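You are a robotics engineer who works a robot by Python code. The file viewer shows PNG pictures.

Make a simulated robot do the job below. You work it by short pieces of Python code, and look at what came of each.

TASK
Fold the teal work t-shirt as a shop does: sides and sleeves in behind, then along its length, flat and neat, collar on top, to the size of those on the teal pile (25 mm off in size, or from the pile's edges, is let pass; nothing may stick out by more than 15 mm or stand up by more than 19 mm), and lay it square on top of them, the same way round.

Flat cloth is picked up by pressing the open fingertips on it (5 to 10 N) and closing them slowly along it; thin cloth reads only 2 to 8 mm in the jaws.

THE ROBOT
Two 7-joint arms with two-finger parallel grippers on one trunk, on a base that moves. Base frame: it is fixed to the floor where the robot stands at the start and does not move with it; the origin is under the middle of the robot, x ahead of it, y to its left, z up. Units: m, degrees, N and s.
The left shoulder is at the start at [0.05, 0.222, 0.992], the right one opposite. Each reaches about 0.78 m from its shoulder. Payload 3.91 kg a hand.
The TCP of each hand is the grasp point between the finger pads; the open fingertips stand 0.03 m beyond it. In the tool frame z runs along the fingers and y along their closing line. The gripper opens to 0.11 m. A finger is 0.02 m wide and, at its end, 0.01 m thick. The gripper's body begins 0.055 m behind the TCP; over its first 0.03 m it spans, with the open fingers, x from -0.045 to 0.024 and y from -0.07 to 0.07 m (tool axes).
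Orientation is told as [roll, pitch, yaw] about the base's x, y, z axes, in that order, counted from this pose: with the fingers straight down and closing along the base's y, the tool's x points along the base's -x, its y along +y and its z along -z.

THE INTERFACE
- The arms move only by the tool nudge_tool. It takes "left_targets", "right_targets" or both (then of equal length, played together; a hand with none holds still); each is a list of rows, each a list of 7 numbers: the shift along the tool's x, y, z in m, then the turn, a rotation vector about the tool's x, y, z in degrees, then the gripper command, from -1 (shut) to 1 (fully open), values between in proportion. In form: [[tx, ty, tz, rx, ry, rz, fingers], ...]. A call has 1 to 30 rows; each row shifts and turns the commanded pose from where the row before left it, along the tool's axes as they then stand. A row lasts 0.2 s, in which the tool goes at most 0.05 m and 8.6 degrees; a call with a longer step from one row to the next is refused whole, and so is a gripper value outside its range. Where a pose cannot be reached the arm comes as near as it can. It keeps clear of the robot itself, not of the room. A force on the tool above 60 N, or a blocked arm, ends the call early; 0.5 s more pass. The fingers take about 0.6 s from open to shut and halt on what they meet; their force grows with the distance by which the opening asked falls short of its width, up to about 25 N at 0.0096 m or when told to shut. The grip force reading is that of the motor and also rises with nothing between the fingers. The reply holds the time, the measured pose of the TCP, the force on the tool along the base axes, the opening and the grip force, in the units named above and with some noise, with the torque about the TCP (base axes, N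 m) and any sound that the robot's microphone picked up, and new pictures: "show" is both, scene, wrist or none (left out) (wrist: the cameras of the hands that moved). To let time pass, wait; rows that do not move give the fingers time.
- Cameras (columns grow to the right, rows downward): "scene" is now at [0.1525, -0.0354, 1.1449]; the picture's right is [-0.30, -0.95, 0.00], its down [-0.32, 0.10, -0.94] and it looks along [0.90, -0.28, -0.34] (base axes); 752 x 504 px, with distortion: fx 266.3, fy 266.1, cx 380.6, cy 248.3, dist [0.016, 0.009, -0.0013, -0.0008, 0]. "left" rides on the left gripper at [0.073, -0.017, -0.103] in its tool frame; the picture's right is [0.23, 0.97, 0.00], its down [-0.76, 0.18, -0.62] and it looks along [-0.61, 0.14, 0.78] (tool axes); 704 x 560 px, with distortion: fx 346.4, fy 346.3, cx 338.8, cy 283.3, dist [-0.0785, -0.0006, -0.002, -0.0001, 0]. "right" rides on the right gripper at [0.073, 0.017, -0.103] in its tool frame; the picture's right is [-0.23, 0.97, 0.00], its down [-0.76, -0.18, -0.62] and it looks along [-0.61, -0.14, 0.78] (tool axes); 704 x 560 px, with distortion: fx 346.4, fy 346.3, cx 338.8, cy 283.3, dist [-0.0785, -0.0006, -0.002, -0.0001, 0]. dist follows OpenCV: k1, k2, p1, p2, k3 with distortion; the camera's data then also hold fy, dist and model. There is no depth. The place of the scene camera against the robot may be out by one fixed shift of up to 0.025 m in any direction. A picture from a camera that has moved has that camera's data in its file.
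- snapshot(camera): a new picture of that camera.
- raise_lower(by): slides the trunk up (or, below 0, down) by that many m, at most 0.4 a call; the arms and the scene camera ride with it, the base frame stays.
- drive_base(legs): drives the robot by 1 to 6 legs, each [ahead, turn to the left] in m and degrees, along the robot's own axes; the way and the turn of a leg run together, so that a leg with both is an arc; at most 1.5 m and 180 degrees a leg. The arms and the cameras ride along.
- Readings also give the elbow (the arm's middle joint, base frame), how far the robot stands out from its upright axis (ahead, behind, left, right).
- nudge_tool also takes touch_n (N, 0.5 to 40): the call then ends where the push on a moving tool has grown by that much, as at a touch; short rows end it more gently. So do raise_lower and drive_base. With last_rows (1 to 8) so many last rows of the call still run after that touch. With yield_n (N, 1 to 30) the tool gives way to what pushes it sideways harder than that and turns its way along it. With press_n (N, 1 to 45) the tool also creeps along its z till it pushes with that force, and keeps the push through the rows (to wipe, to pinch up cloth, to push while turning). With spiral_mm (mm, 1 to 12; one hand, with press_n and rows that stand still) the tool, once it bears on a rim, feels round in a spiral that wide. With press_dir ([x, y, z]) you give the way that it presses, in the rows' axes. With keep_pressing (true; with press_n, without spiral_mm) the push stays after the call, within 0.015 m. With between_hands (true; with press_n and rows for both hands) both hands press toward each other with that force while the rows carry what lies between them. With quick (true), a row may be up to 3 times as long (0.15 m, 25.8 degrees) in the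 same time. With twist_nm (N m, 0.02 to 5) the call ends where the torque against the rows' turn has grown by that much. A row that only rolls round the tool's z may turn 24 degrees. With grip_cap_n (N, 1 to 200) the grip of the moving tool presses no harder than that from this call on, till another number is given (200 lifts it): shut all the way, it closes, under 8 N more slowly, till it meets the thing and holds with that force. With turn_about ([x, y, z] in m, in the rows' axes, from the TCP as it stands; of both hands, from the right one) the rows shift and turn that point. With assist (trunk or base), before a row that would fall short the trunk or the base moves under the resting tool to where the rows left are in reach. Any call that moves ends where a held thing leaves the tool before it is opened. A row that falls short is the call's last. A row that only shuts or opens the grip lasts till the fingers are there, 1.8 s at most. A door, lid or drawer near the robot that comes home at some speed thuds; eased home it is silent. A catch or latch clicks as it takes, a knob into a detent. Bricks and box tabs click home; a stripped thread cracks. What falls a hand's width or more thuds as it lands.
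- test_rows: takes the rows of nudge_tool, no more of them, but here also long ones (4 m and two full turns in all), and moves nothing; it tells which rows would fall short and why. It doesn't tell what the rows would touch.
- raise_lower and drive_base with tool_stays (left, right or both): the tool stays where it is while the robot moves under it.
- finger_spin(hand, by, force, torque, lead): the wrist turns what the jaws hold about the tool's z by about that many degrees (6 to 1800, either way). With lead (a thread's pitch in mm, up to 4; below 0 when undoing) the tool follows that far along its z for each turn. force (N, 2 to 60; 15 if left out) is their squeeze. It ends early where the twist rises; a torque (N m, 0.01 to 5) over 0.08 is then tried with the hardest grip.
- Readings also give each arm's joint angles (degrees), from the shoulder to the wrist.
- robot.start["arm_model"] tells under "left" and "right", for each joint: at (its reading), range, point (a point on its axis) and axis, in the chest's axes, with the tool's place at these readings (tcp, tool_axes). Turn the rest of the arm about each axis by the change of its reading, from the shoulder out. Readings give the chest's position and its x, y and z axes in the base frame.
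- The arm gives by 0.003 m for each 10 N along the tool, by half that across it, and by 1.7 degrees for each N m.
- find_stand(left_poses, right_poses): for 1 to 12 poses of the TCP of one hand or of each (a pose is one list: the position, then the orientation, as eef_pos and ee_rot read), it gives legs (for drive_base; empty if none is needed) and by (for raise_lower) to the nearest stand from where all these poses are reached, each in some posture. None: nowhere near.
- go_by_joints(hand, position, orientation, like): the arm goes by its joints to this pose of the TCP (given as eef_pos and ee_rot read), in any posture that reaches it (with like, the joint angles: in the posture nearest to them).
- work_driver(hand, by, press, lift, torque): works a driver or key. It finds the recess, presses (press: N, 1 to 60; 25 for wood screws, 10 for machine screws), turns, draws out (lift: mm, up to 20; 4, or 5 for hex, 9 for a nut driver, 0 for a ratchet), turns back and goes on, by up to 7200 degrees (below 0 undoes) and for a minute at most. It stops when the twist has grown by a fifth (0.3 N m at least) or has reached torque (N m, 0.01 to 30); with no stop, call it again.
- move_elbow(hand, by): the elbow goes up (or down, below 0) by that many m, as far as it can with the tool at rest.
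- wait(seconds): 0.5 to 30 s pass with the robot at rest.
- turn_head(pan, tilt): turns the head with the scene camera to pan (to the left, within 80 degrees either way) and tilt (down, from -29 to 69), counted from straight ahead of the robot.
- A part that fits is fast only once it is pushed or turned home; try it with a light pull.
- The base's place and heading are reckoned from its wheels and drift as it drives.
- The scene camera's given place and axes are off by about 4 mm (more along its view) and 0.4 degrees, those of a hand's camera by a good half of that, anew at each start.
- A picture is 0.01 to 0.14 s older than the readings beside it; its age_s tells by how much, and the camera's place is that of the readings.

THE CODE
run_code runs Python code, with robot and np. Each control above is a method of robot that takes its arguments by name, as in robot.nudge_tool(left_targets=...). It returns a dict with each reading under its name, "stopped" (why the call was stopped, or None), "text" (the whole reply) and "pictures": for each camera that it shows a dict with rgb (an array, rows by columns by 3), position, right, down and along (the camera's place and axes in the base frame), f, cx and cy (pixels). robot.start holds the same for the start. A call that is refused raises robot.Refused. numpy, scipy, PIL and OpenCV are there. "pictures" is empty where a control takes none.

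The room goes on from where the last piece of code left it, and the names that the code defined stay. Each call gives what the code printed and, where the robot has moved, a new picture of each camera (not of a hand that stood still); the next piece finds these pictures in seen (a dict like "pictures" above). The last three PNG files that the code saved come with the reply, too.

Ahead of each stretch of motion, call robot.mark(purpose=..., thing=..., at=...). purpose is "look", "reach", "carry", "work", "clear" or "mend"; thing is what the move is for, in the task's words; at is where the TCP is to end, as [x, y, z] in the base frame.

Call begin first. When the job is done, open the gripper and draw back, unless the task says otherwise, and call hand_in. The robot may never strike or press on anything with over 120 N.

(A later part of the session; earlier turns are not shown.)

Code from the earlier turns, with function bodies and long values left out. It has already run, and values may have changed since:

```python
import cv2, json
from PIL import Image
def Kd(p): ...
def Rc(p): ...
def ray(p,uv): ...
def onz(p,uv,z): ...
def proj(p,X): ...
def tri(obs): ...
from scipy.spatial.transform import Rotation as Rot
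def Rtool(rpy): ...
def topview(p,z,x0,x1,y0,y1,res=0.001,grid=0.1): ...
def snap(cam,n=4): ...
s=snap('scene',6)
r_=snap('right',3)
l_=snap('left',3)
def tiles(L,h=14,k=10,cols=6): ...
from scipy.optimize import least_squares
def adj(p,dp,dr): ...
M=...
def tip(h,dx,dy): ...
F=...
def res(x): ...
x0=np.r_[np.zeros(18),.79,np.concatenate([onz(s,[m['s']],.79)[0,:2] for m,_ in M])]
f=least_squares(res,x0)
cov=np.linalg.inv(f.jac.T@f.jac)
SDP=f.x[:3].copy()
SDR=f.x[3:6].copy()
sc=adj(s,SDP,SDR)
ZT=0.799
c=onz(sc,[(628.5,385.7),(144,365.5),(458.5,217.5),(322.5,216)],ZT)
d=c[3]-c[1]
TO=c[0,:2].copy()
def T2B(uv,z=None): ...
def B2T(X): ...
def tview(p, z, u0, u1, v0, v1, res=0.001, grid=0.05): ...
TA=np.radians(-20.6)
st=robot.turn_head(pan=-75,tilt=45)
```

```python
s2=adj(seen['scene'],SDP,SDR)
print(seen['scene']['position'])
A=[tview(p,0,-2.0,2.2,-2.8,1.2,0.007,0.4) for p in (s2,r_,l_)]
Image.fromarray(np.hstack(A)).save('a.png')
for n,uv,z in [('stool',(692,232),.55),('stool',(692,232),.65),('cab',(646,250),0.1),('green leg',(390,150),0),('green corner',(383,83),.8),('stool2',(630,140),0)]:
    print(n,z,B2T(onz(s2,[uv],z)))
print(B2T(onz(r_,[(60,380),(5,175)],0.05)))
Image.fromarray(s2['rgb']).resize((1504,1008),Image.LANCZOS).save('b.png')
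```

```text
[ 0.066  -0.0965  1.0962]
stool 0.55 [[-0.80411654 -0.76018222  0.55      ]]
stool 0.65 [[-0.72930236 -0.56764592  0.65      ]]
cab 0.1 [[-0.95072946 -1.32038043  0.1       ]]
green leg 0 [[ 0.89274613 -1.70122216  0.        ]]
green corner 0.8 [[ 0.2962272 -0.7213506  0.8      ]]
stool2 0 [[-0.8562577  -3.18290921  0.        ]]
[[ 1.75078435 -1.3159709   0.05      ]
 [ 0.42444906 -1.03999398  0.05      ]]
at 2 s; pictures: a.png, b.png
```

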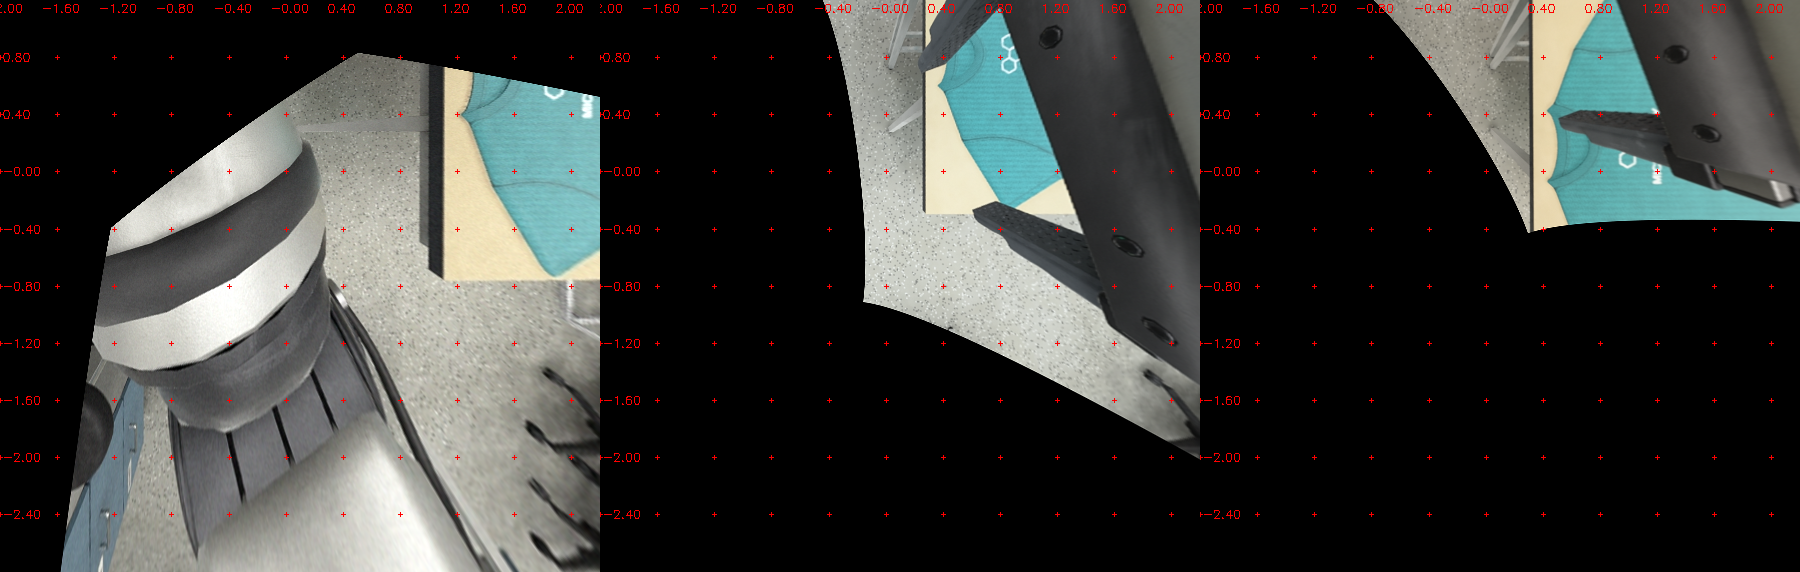

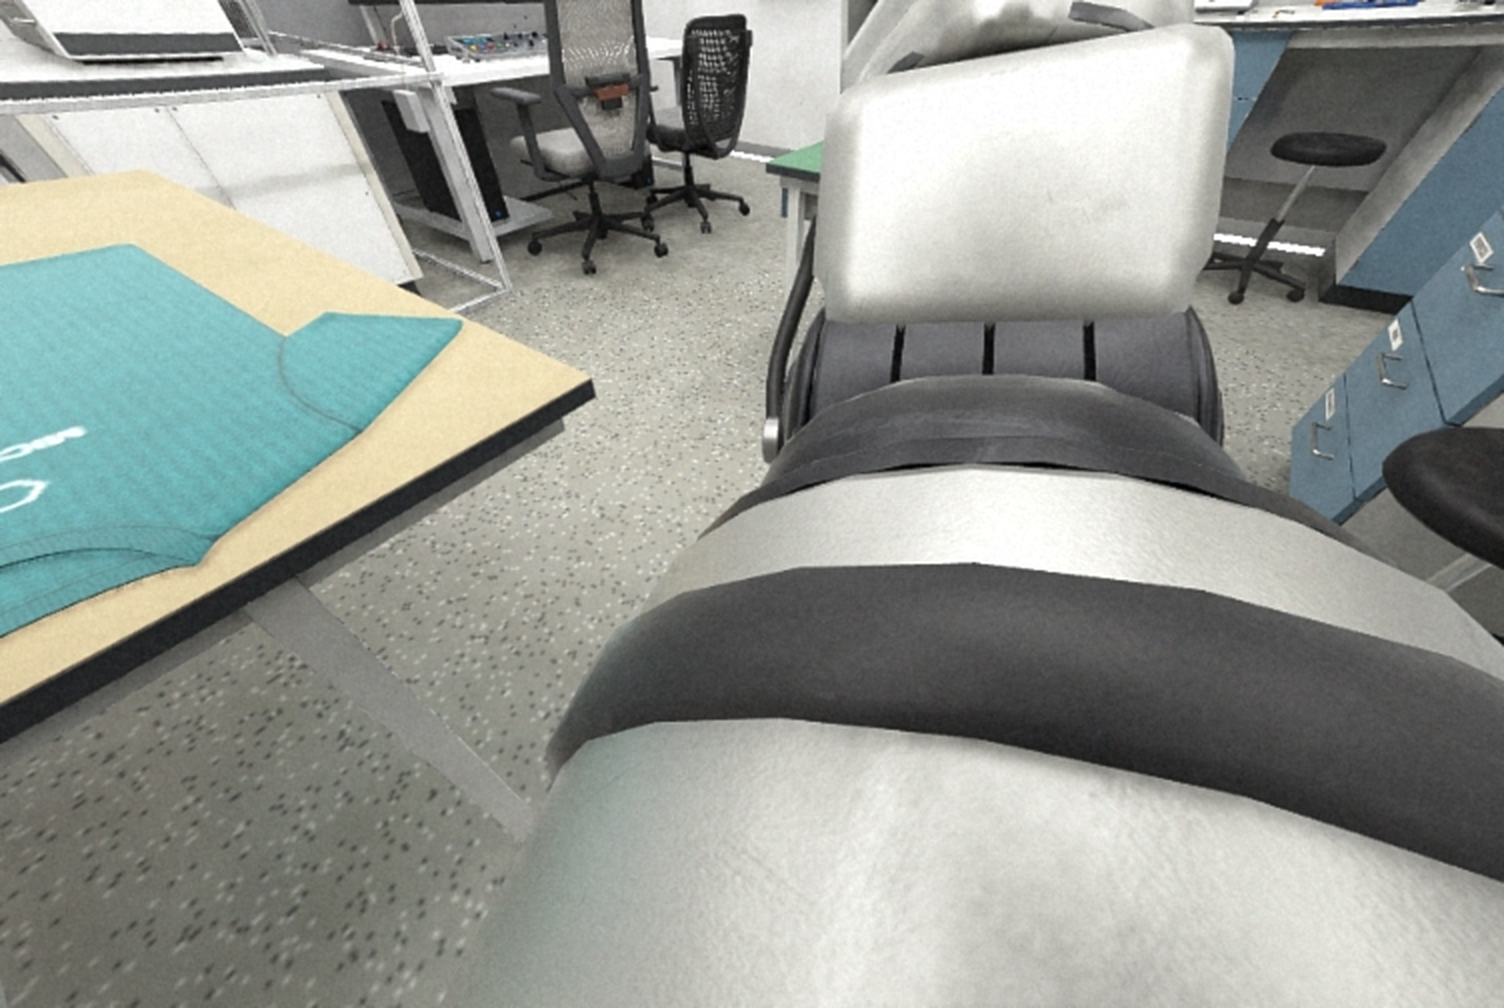

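```python
robot.mark(purpose="reach",thing="teal work t-shirt, from the table's long side",at=list(T2B([0.71,0.26],0.95)))
robot.turn_head(pan=0,tilt=38)
st=robot.drive_base(legs=[[0.0,-92]])
print(st['text'])
```

```text
t: 7.7
left_eef_pos: [0.0019, -0.4655, 1.0557]
left_ee_rot: [0.0, 0.1, -92.5]
left_force: [-1.8, 0.9, 0.8]
left_torque: [-0.22, -0.21, -0.06]
left_width: 0.11
left_gripper_force: 0.1
left_joint angles: [134.4, 4.6, -114.7, 60.6, -42.7, 97.4, -130.9]
left_elbow: [0.216, -0.279, 1.195]
right_eef_pos: [-0.3299, -0.3288, 1.1213]
right_ee_rot: [0.0, -0.1, -92.6]
right_force: [1.1, 0.7, 0.2]
right_torque: [-0.11, 0.13, -0.02]
right_width: 0.11
right_gripper_force: 0.1
right_joint angles: [-8.3, 134.9, 37.7, 89.8, -42.7, 108.3, -153.1]
right_elbow: [-0.428, -0.078, 1.206]
trunk travel left (down, up): [-0.234, 0.248]
robot x, y, heading: [0.0004, -0.0, -92.6]
stands out: [0.51, 0.29, 0.3, 0.5]
chest position: [-0.0001, -0.0, 0.9921]
chest axes: [[-0.0449, -0.999, 0.0], [0.999, -0.0449, 0.0001], [-0.0001, 0.0, 1.0]]
head pan, tilt: [-0.1, 38.0]
at 8 s; pictures: scene, right, left
```

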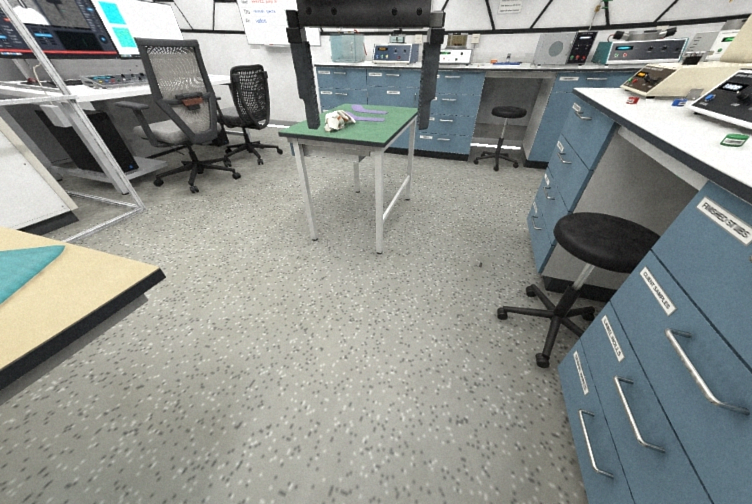

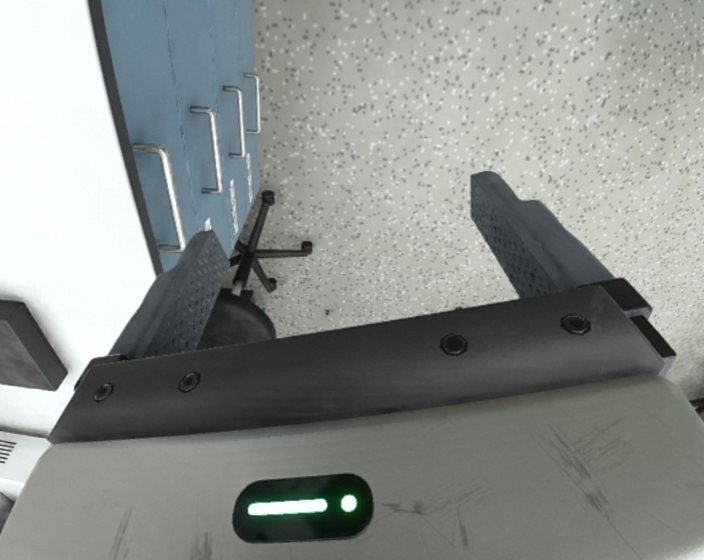

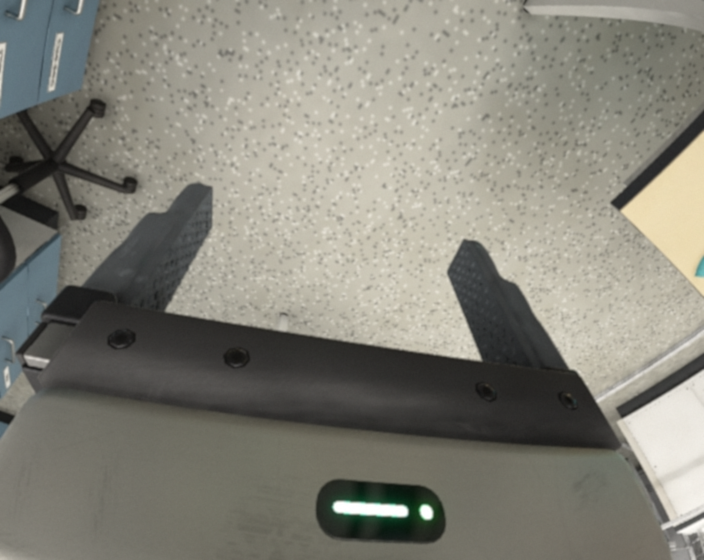

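```python
def Rz(a): a=np.radians(a); return np.array([[np.cos(a),-np.sin(a),0],[np.sin(a),np.cos(a),0],[0,0,1]])
def cal(p,st): return adj(p,Rz(st['robot x, y, heading'][2])@SDP,SDR)
s3=cal(seen['scene'],st)
Image.fromarray(tview(s3,0,-1.4,2.4,-2.4,.6,0.004,0.2)).save('a.png')
print('legs',B2T(onz(s3,[(315,240),(379,253),(357,191),(409,199)],0)))
for z in (.7,.75,.8): print('green top',z,B2T(onz(s3,[(279,133),(384,143),(416,108)],z)))
print('stool',B2T(onz(s3,[(501,316),(542,365)],0)))
print('our corner',B2T(onz(s3,[(161,268)],ZT)),B2T(onz(seen['left'],[(620,208)],ZT)))
print('bench',B2T(onz(s3,[(559,365),(541,283)],0.1)))
```

```text
legs [[ 0.42927581 -1.11168076  0.        ]
 [-0.03934924 -1.11315893  0.        ]
 [ 0.43475651 -1.91733505  0.        ]
 [-0.05782835 -1.91483002  0.        ]]
green top 0.7 [[ 0.52051887 -1.09733437  0.7       ]
 [-0.06208201 -1.11895065  0.7       ]
 [-0.03923196 -2.00153442  0.7       ]]
green top 0.75 [[ 0.39910849 -0.93829727  0.75      ]
 [-0.11107798 -0.95722676  0.75      ]
 [-0.09106809 -1.73010973  0.75      ]]
green top 0.8 [[ 0.27769811 -0.77926018  0.8       ]
 [-0.16007395 -0.79550286  0.8       ]
 [-0.14290421 -1.45868504  0.8       ]]
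stool [[-0.78467213 -0.82133804  0.        ]
 [-0.94092211 -0.60225377  0.        ]]
our corner [[-0.01156675 -0.02462087  0.799     ]] [[-0.00660309 -0.00734782  0.799     ]]
bench [[-0.95930714 -0.5520246   0.1       ]
 [-0.96098342 -1.02058615  0.1       ]]
at 8 s; pictures: a.png
```

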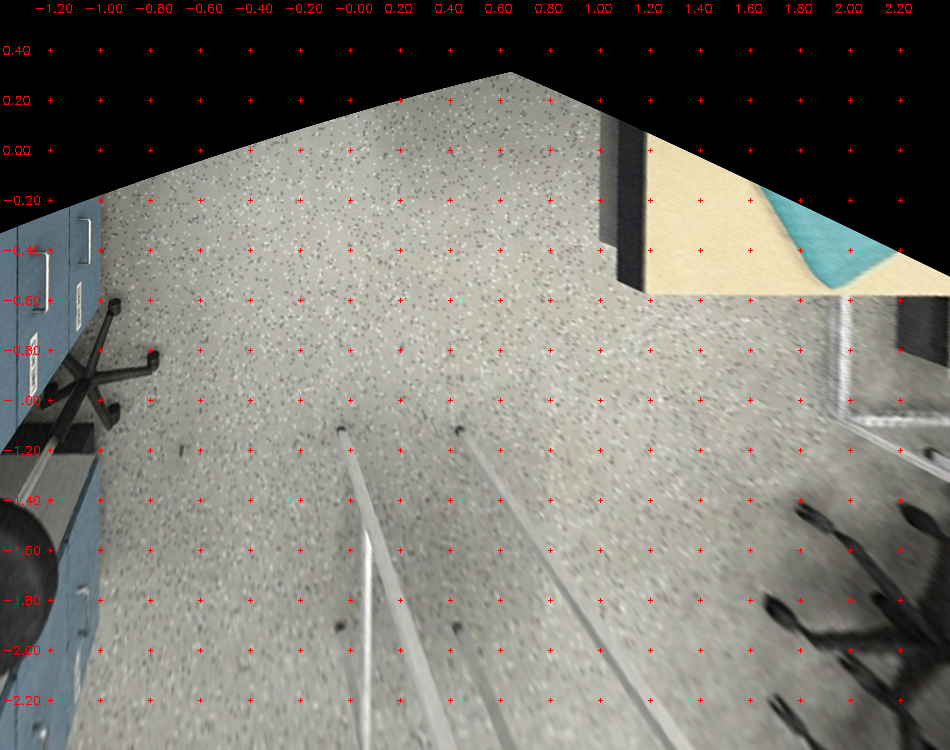

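```python
def simlegs(pose,legs):
    x,y,h=pose; out=[]
    for d,a in legs:
        for i in range(50):
            h+=a/100; x+=d/50*np.cos(np.radians(h)); y+=d/50*np.sin(np.radians(h)); h+=a/100; out.append((x,y,h))
    return np.array(out)
def tpose(st):
    x,y,h=st['robot x, y, heading']; return np.r_[B2T([x,y]),h-np.degrees(TA)]
legs=[[0.52,0],[0.56*np.radians(72),72],[0.2*np.pi/2,90]]
o=simlegs(tpose(st),legs); print(o[[49,99,149]], np.hypot(o[:,0],o[:,1]).min())
st=robot.drive_base(legs=legs); print(st['text']); print(tpose(st))
```

```text
[[-3.49233270e-01 -1.57816847e-01 -7.20000000e+01]
 [ 1.83372396e-01 -5.44777514e-01 -8.28226376e-14]
 [ 3.83380621e-01 -3.44769289e-01  9.00000000e+01]] 0.3809090972009617
t: 18.1
left_eef_pos: [0.73, -0.5122, 1.0553]
left_ee_rot: [0.0, 0.1, 69.5]
left_force: [0.3, -0.1, 0.6]
left_torque: [0.05, -0.02, -0.14]
left_width: 0.11
left_gripper_force: 0.0
left_joint angles: [134.3, 4.7, -114.5, 60.7, -42.8, 97.3, -130.8]
left_elbow: [0.468, -0.623, 1.194]
right_eef_pos: [1.0037, -0.7448, 1.121]
right_ee_rot: [0.0, -0.1, 69.4]
right_force: [-1.6, -0.8, 0.3]
right_torque: [0.04, -0.22, -0.2]
right_width: 0.11
right_gripper_force: 0.0
right_joint angles: [-8.4, 134.9, 37.7, 89.8, -42.8, 108.4, -153.1]
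right_elbow: [1.02, -1.013, 1.206]
trunk travel left (down, up): [-0.234, 0.248]
robot x, y, heading: [0.5835, -0.9552, 69.2]
stands out: [0.51, 0.29, 0.3, 0.5]
chest position: [0.5881, -0.9555, 0.9921]
chest axes: [[0.3515, 0.9362, 0.0001], [-0.9362, 0.3515, 0.0001], [0.0001, -0.0001, 1.0]]
head pan, tilt: [-0.1, 38.0]
cut short: leg 2, 3
[ 0.37197335 -0.35223266 89.8       ]
at 18 s; pictures: scene, right, left
```

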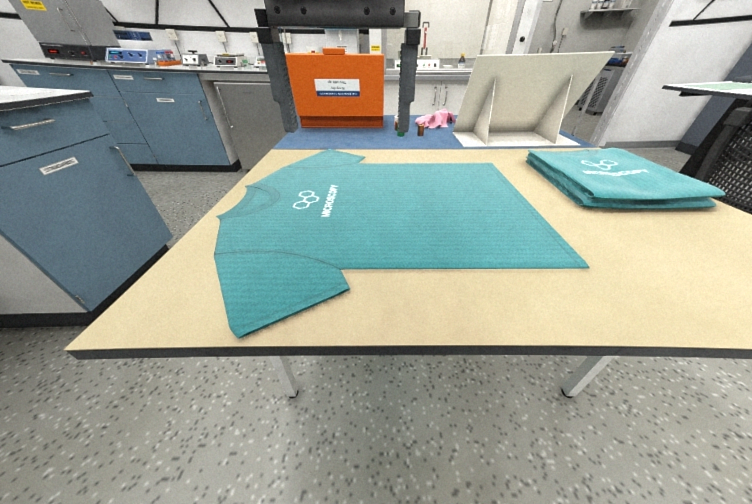

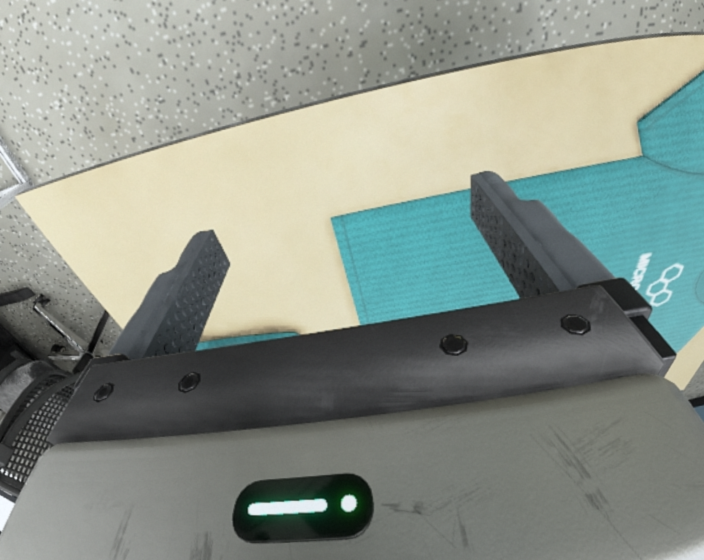

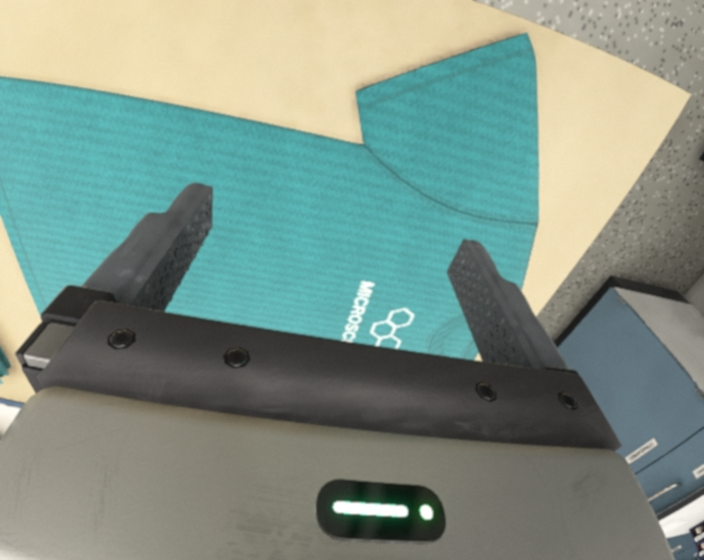

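```python
st4=st
s4=snap('scene',6); r4=snap('right',3); l4=snap('left',3)
L=[(s4,(66,349)),(l4,(690,95)),(s4,(238,337)),(l4,(527,34)),(s4,(350,289)),(l4,(357,91)),(s4,(589,268)),(r4,(332,217)),(s4,(342,268)),(l4,(364,144)),(r4,(643,155)),(r4,(638,121)),(s4,(215,254)),(l4,(538,224)),(r4,(16,194)),(s4,(493,163)),(s4,(365,157)),(s4,(330,150)),(s4,(272,150)),(s4,(216,218)),(s4,(247,186)),(s4,(290,131)),(s4,(403,133)),(s4,(360,163))]
Image.fromarray(tiles(L)).save('a.png')
Image.fromarray(s4['rgb'][130:230,510:740]).resize((1840,800),Image.LANCZOS).save('b.png')
L=[(s,(549,311)),(s,(492,283)),(s,(476,286)),(s,(447,239)),(s,(331,238)),(s,(296,282)),(s,(280,278)),(s,(225,303)),(s,(458,218)),(s,(322,216))]
Image.fromarray(tiles(L)).save('c.png')
```

```text
at 18 s; pictures: a.png, b.png, c.png
```

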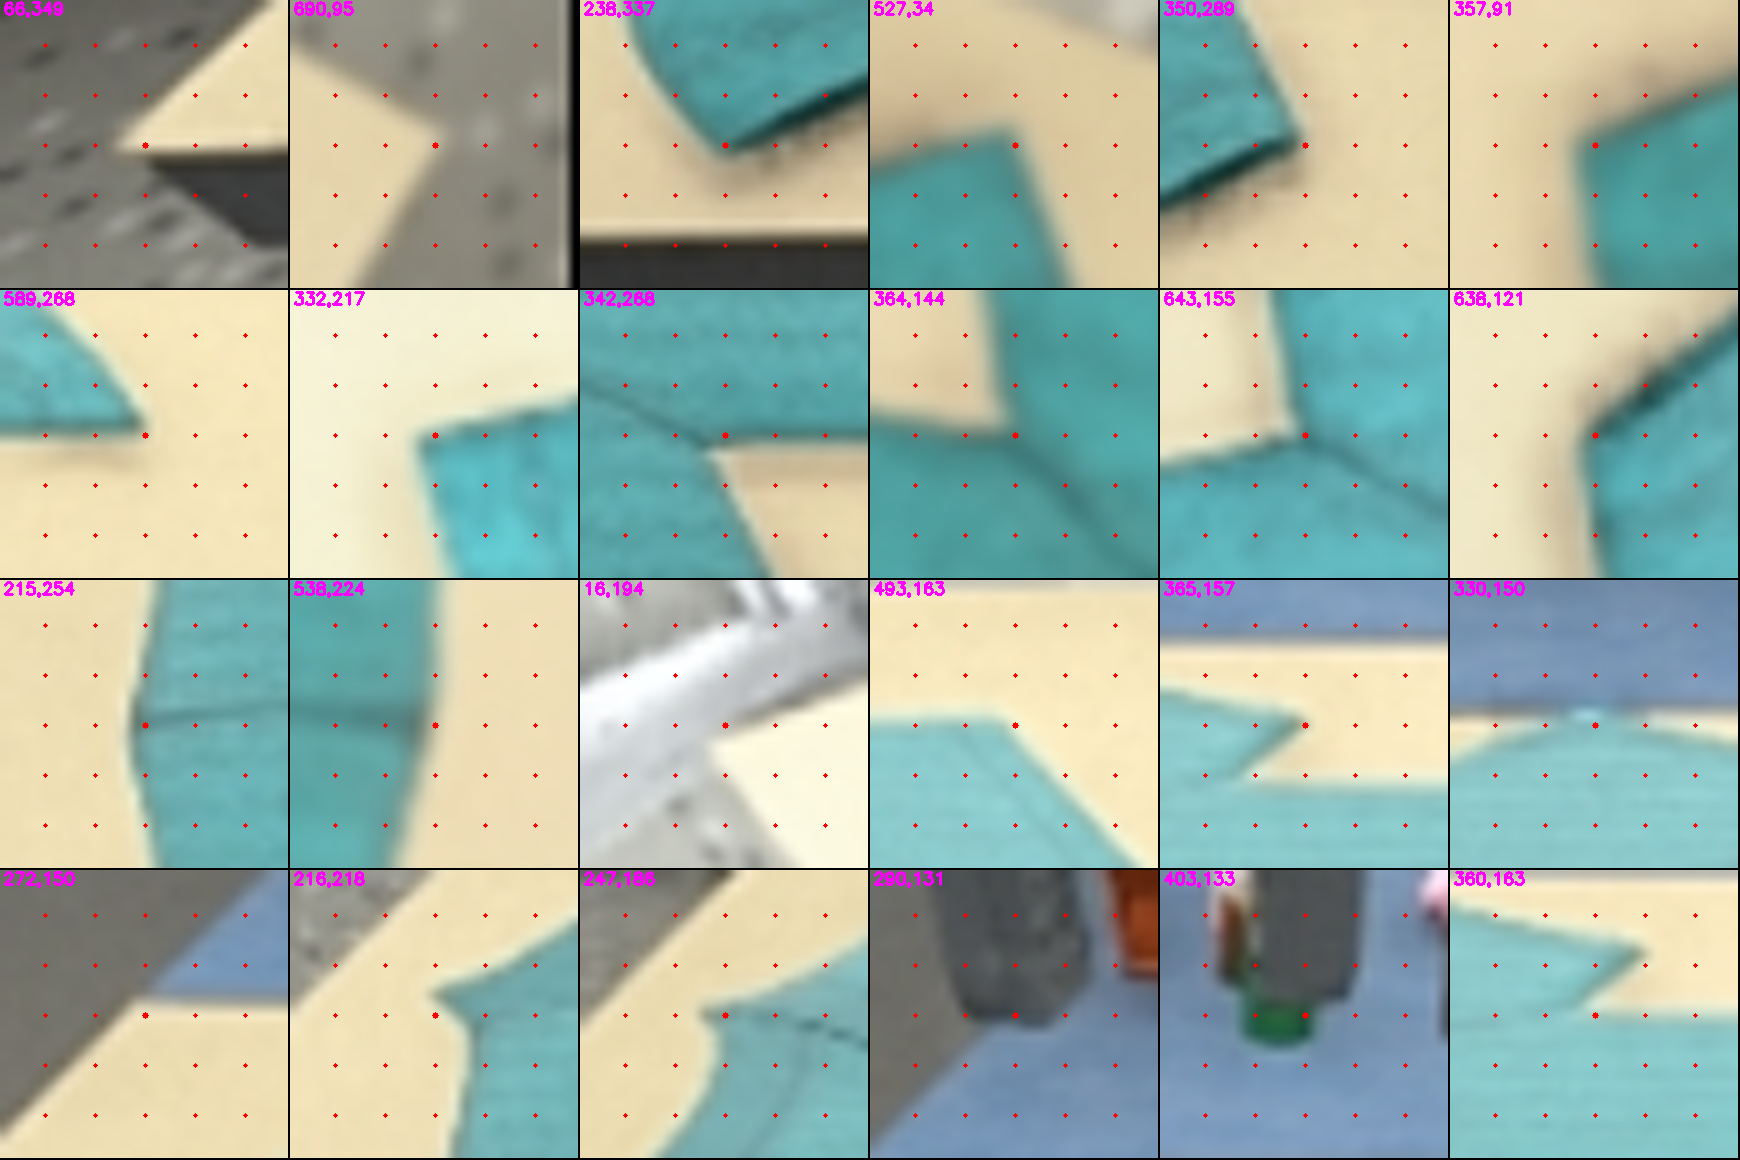

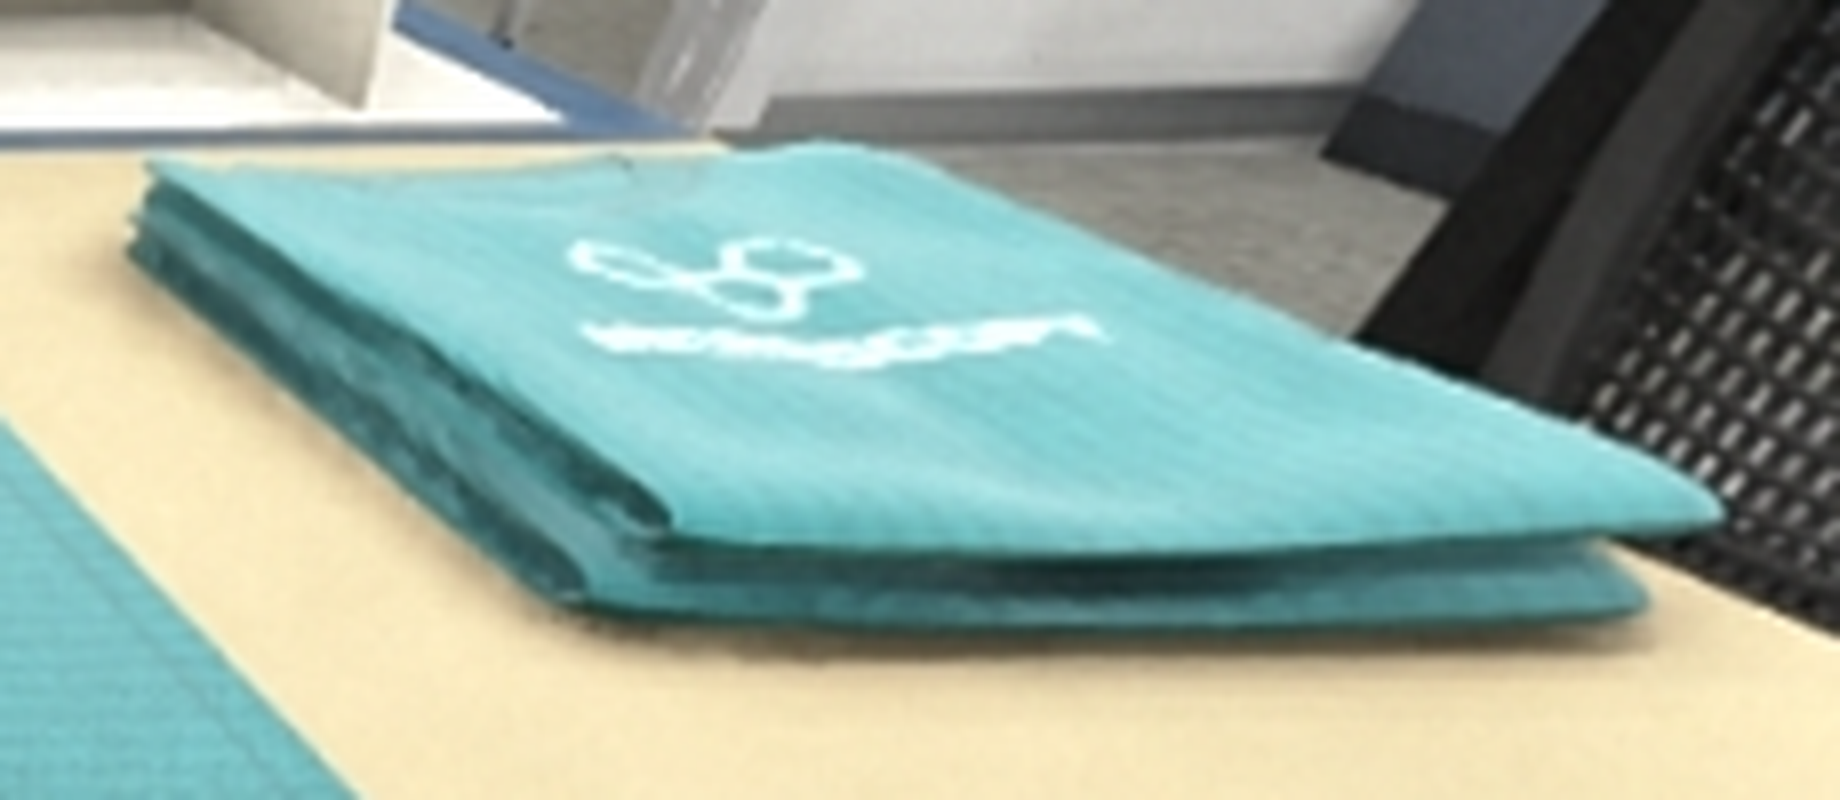

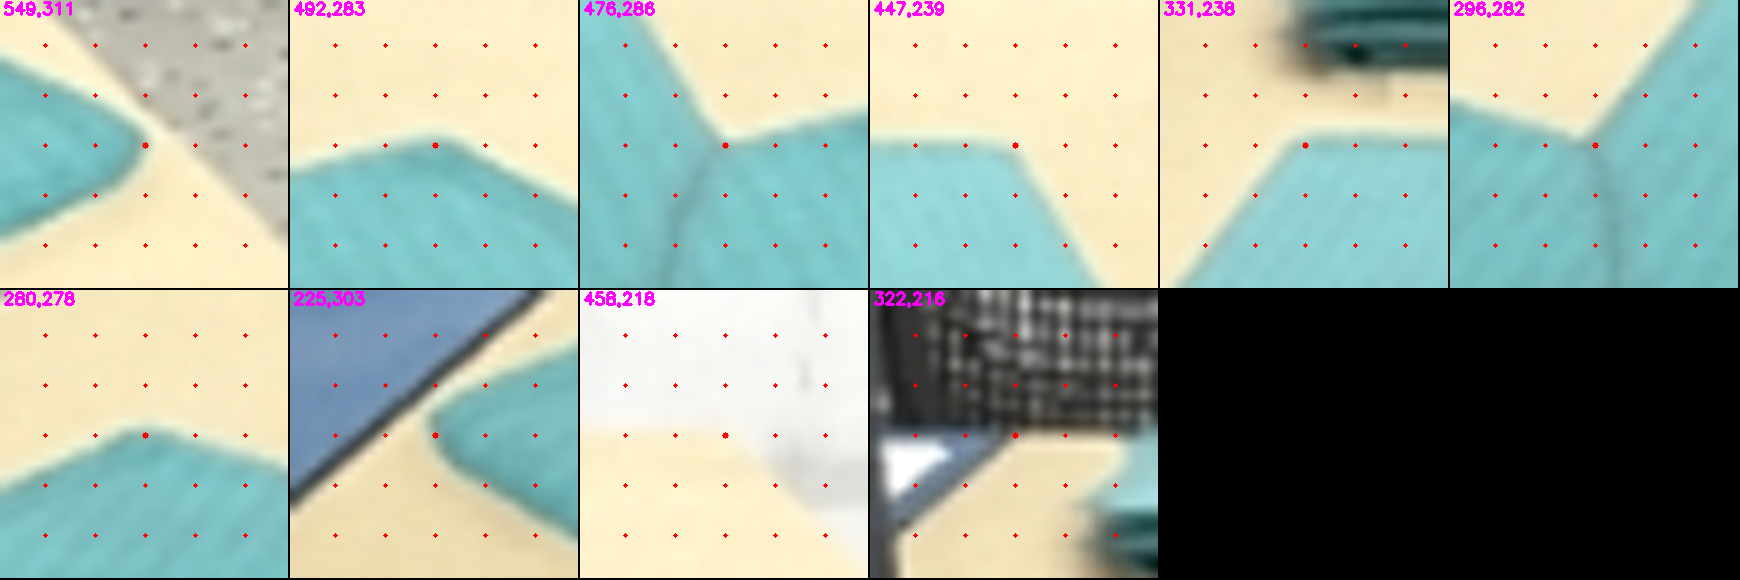

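```python
def wadj(p,dp,dr):  # offsets in the camera's own axes
    return adj(p,Rc(p).T@dp,dr)
def moved(p,d,c):
    q=dict(p); R=Rz(np.degrees(d[2]))
    q['position']=R@(np.array(p['position'])-c)+c+np.r_[d[:2],0]
    for k in ('right','down','along'): q[k]=R@np.array(p[k])
    return q
PT={'tc':({'s':(628.5,385.7),'r':(197,147),'s4':(62.5,349.8),'l4':(690.8,93.5)},0),
'colR':({'s':(422,361),'r':(438,199),'l':(92.5,95.8),'s4':(215.4,216)},1),
'colL':({'s':(334.5,357.8),'l':(235,175.8),'s4':(244.3,185.8)},1),
'shR':({'s':(489,340.6),'r':(332.7,227.2),'s4':(213.5,253.5),'l4':(537.7,223.7)},1),
'shL':({'s':(274,333.6),'l':(312.8,268.8)},1),
'slR':({'s':(549.3,310.6),'s4':(238,337.6),'l4':(526.6,32.3)},1),
'sl2R':({'s':(492.3,282.2),'s4':(349.3,288.2),'l4':(355,90.6)},1),
'apR':({'s':(475.8,286),'s4':(340.3,269.4),'l4':(363.3,143.7),'r4':(642.3,155)},1),
'hemR':({'s':(447,239),'s4':(589,267.4),'r4':(330,217.2)},1),
'hemL':({'s':(330.2,237),'s4':(491.6,162)},1),
'sl2L':({'s':(280,277),'s4':(365.2,156.8)},1),
'apL':({'s':(295,281.6),'s4':(357.3,162.8)},1),
'tfl':({'s':(144.2,365.7),'s4':(271,149)},0),
'tfr':({'s':(459,217.7),'r4':(14,196)},0)}
names=list(PT)
c4=np.r_[st4['robot x, y, heading'][:2],0]
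def tip2(st,h,dx,dy): return np.array(st[h+'_eef_pos'])+Rtool(st[h+'_ee_rot'])@np.array([dx,dy,0.03])
def cams(x):
    H=Rz(st4['robot x, y, heading'][2])
    c={'s':wadj(adj(s,x[0:3],np.zeros(3)),x[23:26],x[3:6]),'r':wadj(r_,x[6:9],x[9:12]),'l':wadj(l_,x[12:15],x[15:18]),
       's4':wadj(adj(s4,H@x[0:3],np.zeros(3)),x[23:26],x[3:6]),'r4':wadj(r4,x[6:9],x[9:12]),'l4':wadj(l4,x[12:15],x[15:18])}
    return c
def res(x):
    c=cams(x); o=[]
    for X,uv in F: o+=list((proj(c['s'],X)[0]-uv)/2.)
    o+=list((proj(c['s4'],tip2(st4,'left',.009,.06))[0]-(289.5,131.8))/2.)
    o+=list((proj(c['s4'],tip2(st4,'left',.009,-.06))[0]-(403.3,131.8))/2.)
    for k in ('s','r','l'): c[k]=moved(c[k],x[19:22],c4)
    for i,n in enumerate(names):
        m,dz=PT[n]; X=[x[26+2*i],x[27+2*i],x[18]+dz*x[22]]
        for k,uv in m.items(): o+=list((proj(c[k],X)[0]-uv)/0.6)
    o+=list(x[0:3]/.02)+list(x[3:6]/.006)+list(x[6:9]/.002)+list(x[9:12]/.004)+list(x[12:15]/.002)+list(x[15:18]/.004)+list(x[19:22]/.03)+[(x[22]-.005)/.003]+list(x[23:26]/.004)
    return np.array(o)
x0=np.r_[np.zeros(18),.799,0,0,0,.005,0,0,0,np.concatenate([onz(sc,[PT[n][0]['s']],.8)[0,:2] for n in names])]
f=least_squares(res,x0,loss='soft_l1'); X_=f.x; np.set_printoptions(precision=4,suppress=True,linewidth=160)
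print(X_[:26]); print(np.round(f.fun,1)); print(np.sqrt(np.diag(np.linalg.inv(f.jac.T@f.jac)))[:26])
W={n:X_[26+2*i:28+2*i] for i,n in enumerate(names)}
TO=W['tc'].copy(); d=W['tfr']-W['tc']; d2=W['tfl']-W['tc']; print(np.degrees(np.arctan2(d[1],d[0])),np.degrees(np.arctan2(d2[1],d2[0]))-90)
TA=np.arctan2(d[1],d[0]); ZT=X_[18]
for n in names: print(n,B2T(W[n]))
def cal(p,st,cam='scene'):
    if cam=='scene': return wadj(adj(p,Rz(st['robot x, y, heading'][2])@X_[0:3],np.zeros(3)),X_[23:26],X_[3:6])
    if cam=='right': return wadj(p,X_[6:9],X_[9:12])
    return wadj(p,X_[12:15],X_[15:18])
s4c=cal(s4,st4); print(tpose(st4))
Image.fromarray(tview(s4c,ZT+.005,-.05,1.25,-.05,.85)).save('a.png')
Image.fromarray(tview(s4c,ZT+.04,.7,1.25,.2,.8,.0006)).save('b.png')
Image.fromarray(tview(cal(r4,st4,'right'),0,0,2.6,-1.2,1.4,0.004,0.2)).save('c.png')
```

```text
[ 0.0265 -0.0096  0.0067 -0.0043 -0.0055 -0.0026  0.0015  0.0029  0.      0.0037 -0.0014 -0.0016  0.0024  0.0012 -0.0016  0.0002  0.0057 -0.0084  0.8018
  0.009  -0.0039  0.0057  0.0023 -0.0027  0.02   -0.0029]
[-5.4 -0.1 -3.3 -0.3 -3.1 -2.   0.2 -2.1  1.5  0.6  1.8  0.7  2.4  0.4 -0.8 -0.1  1.3 -0.3 -0.3  0.1 -3.3  0.4 -0.4  0.1 -0.4 -0.  -0.3 -0.4 -7.2 -0.3 -0.9
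 -0.  -0.6 -0.6 -1.6 -0.2  0.4 -0.4  0.7  1.4  0.7 -0.5 -7.1 -0.5 -0.8 -0.3  0.4 -0.5  0.4  1.1  0.1  0.6 -2.6 -0.2  1.8  2.   0.8  0.2 -0.  -1.6  0.5 -0.1
  0.6 -0.1 -0.   0.1  0.  -0.4  1.9  0.4  2.2  0.7 -0.3 -0.3  0.   0.8 -0.2  0.2  0.2  0.9 -0.1 -0.6 -0.2  0.4 -0.1 -0.5 -0.5  0.4 -0.2 -1.4  0.  -0.1  1.3
 -0.5  0.3 -0.7 -0.9 -0.4  0.7  1.5  0.   0.9 -0.4 -0.4  1.2  0.6 -0.8  0.   1.4 -2.1  0.3 -0.1  0.2 -0.9 -0.7  5.  -0.7]
[0.0034 0.0053 0.0069 0.0019 0.0038 0.0021 0.0023 0.0028 0.0016 0.0052 0.0035 0.0033 0.0026 0.0019 0.0018 0.0036 0.0043 0.0037 0.0035 0.0064 0.007  0.0023
 0.0008 0.0047 0.0069 0.0029]
-20.695094015333293 -20.6405200593707
tc [0. 0.]
colR [0.0265 0.3097]
colL [0.0266 0.4629]
shR [0.0872 0.1782]
shL [0.0858 0.5956]
slR [0.1995 0.0093]
sl2R [0.3336 0.0926]
apR [0.3136 0.138 ]
hemR [0.7264 0.1406]
hemL [0.7276 0.6296]
sl2L [0.333  0.6796]
apL [0.3097 0.6278]
tfl [-0.0007  0.7648]
tfr [1.1512 0.    ]
[ 0.3666 -0.3504 89.8951]
at 18 s; pictures: a.png, b.png, c.png
```

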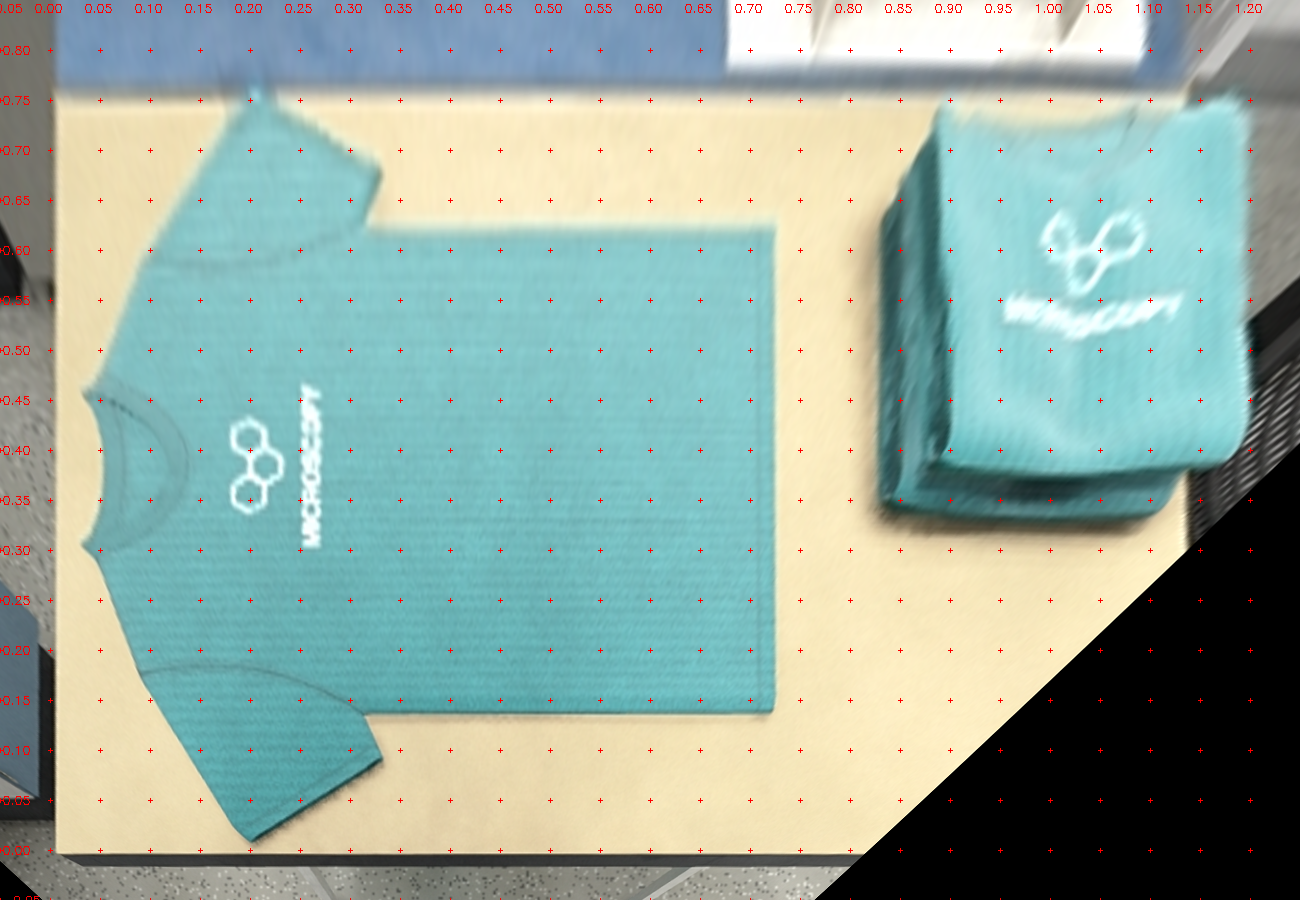

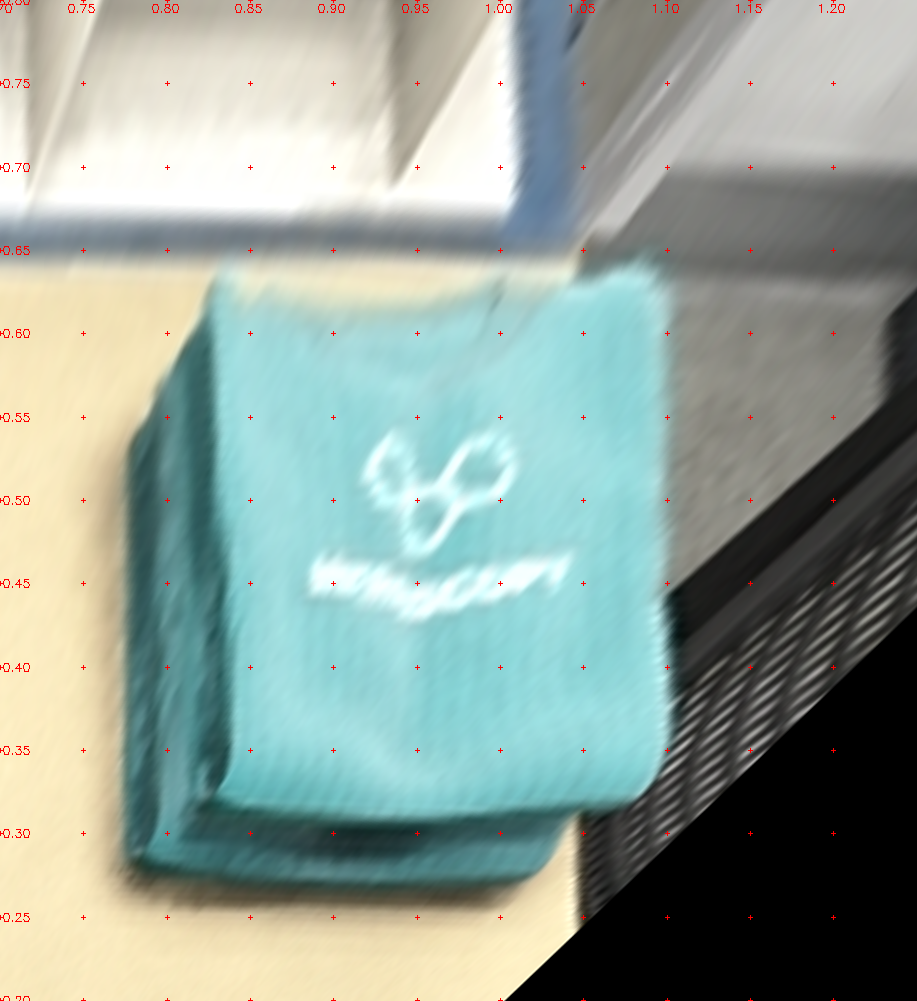

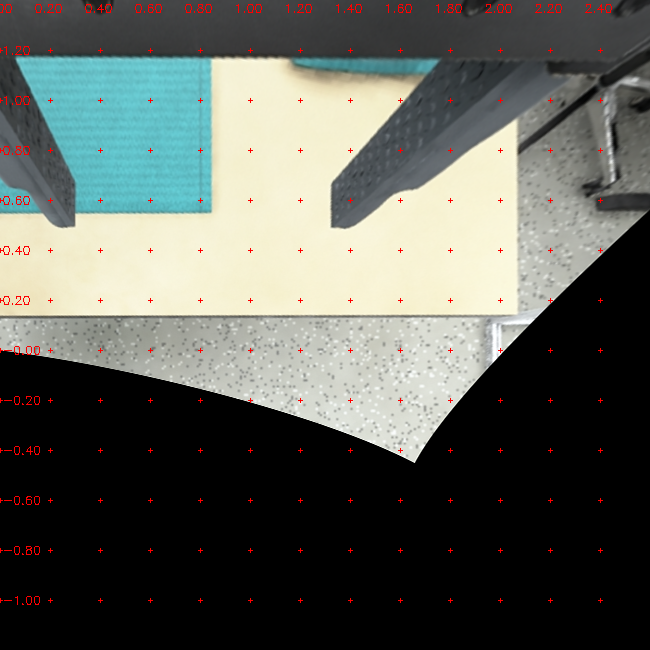

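```python
def cams(x):
    return {'s':wadj(adj(s,x[0:3],np.zeros(3)),x[23:26],x[3:6]),'r':wadj(r_,x[6:9],x[9:12]),'l':wadj(l_,x[12:15],x[15:18]),
       's4':wadj(adj(s4,x[0:3],np.zeros(3)),x[23:26],x[3:6]),'r4':wadj(r4,x[6:9],x[9:12]),'l4':wadj(l4,x[12:15],x[15:18])}
f=least_squares(res,x0,loss='soft_l1'); X_=f.x
print(X_[:26]); print(np.round(f.fun,1)); print(np.sqrt(np.diag(np.linalg.inv(f.jac.T@f.jac)))[:26])
W={n:X_[26+2*i:28+2*i] for i,n in enumerate(names)}
TO=W['tc'].copy(); d=W['tfr']-W['tc']; d2=W['tfl']-W['tc']; print(np.degrees(np.arctan2(d[1],d[0])),np.degrees(np.arctan2(d2[1],d2[0]))-90)
TA=np.arctan2(d[1],d[0]); ZT=X_[18]
for n in names: print(n,B2T(W[n]))
def cal(p,cam='scene'):
    if cam=='scene': return wadj(adj(p,X_[0:3],np.zeros(3)),X_[23:26],X_[3:6])
    if cam=='right': return wadj(p,X_[6:9],X_[9:12])
    return wadj(p,X_[12:15],X_[15:18])
s4c=cal(s4); s0c=moved(cal(s),X_[19:22],c4); print(tpose(st4))
Image.fromarray(tview(s4c,ZT+.005,-.05,1.25,-.05,.85)).save('a.png')
Image.fromarray(np.hstack([tview(s4c,ZT+.04,.7,1.2,.2,.8,.0007),tview(s0c,ZT+.04,.7,1.2,.2,.8,.0007)])).save('b.png')
# pile corners seen from both stands
def b4(x,y): return (510+(x+.5)/8-.5,130+(y+.5)/8-.5)
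def b0(x,y): return (310+(x+.5)/12-.5,200+(y+.5)/12-.5)
for n,a,b in [('top far-left',b4(147,160),b0(232,285)),('top near-left',b4(672,530),b0(1090,300)),('bot near-left',b4(565,600),b0(1075,370)),('top near-right',b4(1722,515),b0(1062,165)),('top far-right',b4(860,145),b0(365,145)),('hex',b4(740,275),b0(630,208))]:
    X,e=tri([(s4c,a),(s0c,b)]); print(n,B2T(X)-[0,0,ZT],e)
```

```text
[ 0.0126  0.0034 -0.0076 -0.0044 -0.0017  0.0007  0.0011  0.0023  0.0011  0.0073 -0.0008  0.0023  0.0001 -0.0001 -0.0001 -0.0003 -0.0001 -0.002   0.7988
  0.0052 -0.0049  0.0034  0.0031  0.0012 -0.0008  0.0019]
[ 0.4  0.1  0.1  0.2 -2.5 -0.2 -0.1 -0.3  0.1 -0.2  0.1  0.   0.5  0.3 -0.2  0.2  0.5 -0.   0.1  0.2  0.6 -0.3  0.2  0.4  0.2 -0.1 -0.5 -0.5 -0.6 -0.7 -0.3
  0.  -1.1 -0.5  0.2 -0.2  1.  -0.1  0.1  1.1  0.1 -0.2 -0.1 -0.1 -0.1 -0.1 -0.2  0.2 -0.1  0.1 -0.  -0.  -2.3  1.   0.4  1.   0.2  0.   0.6 -0.5 -0.7 -0.9
 -0.2  0.1 -0.4 -0.3  0.5  0.9 -0.1  0.1 -0.1  0.2 -0.1  0.4  0.1  0.1  0.1  0.8  0.3 -0.2  0.2  0.  -0.1 -0.7  0.1  0.2  0.2 -0.6 -0.4  0.  -0.  -0.1  0.6
  0.2 -0.4 -0.7 -0.3  0.1  0.5  1.2  0.5  1.8 -0.2  0.6  0.1 -0.  -0.  -0.1 -0.  -0.5  0.2 -0.2  0.1 -0.6  0.3 -0.2  0.5]
[0.0008 0.0012 0.0041 0.0016 0.0028 0.0018 0.002  0.003  0.0016 0.0066 0.003  0.003  0.0013 0.0016 0.0013 0.0035 0.0027 0.0027 0.0027 0.0046 0.0058 0.0021
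 0.0007 0.0015 0.0036 0.0022]
-20.380341788254547 -20.321024456660368
tc [0. 0.]
colR [0.0276 0.3111]
colL [0.0277 0.4643]
shR [0.0882 0.179 ]
shL [0.0868 0.5973]
slR [0.2009 0.0099]
sl2R [0.335  0.0938]
apR [0.315  0.1394]
hemR [0.7295 0.1413]
hemL [0.7342 0.6363]
sl2L [0.336  0.6888]
apL [0.3125 0.6364]
tfl [-0.0008  0.7775]
tfr [ 1.1563 -0.    ]
[ 0.3636 -0.3493 89.5803]
top far-left [0.8514 0.6674 0.0326] [0.0019, 0.0019]
top near-left [0.8435 0.3356 0.0358] [0.0002, 0.0002]
bot near-left [0.8295 0.3409 0.012 ] [0.0002, 0.0002]
top near-right [1.1177 0.3437 0.0304] [0.0008, 0.0008]
top far-right [1.1267 0.67   0.0321] [0.0008, 0.0008]
hex [0.9883 0.5285 0.0347] [0.0013, 0.0013]
at 18 s; pictures: a.png, b.png
```

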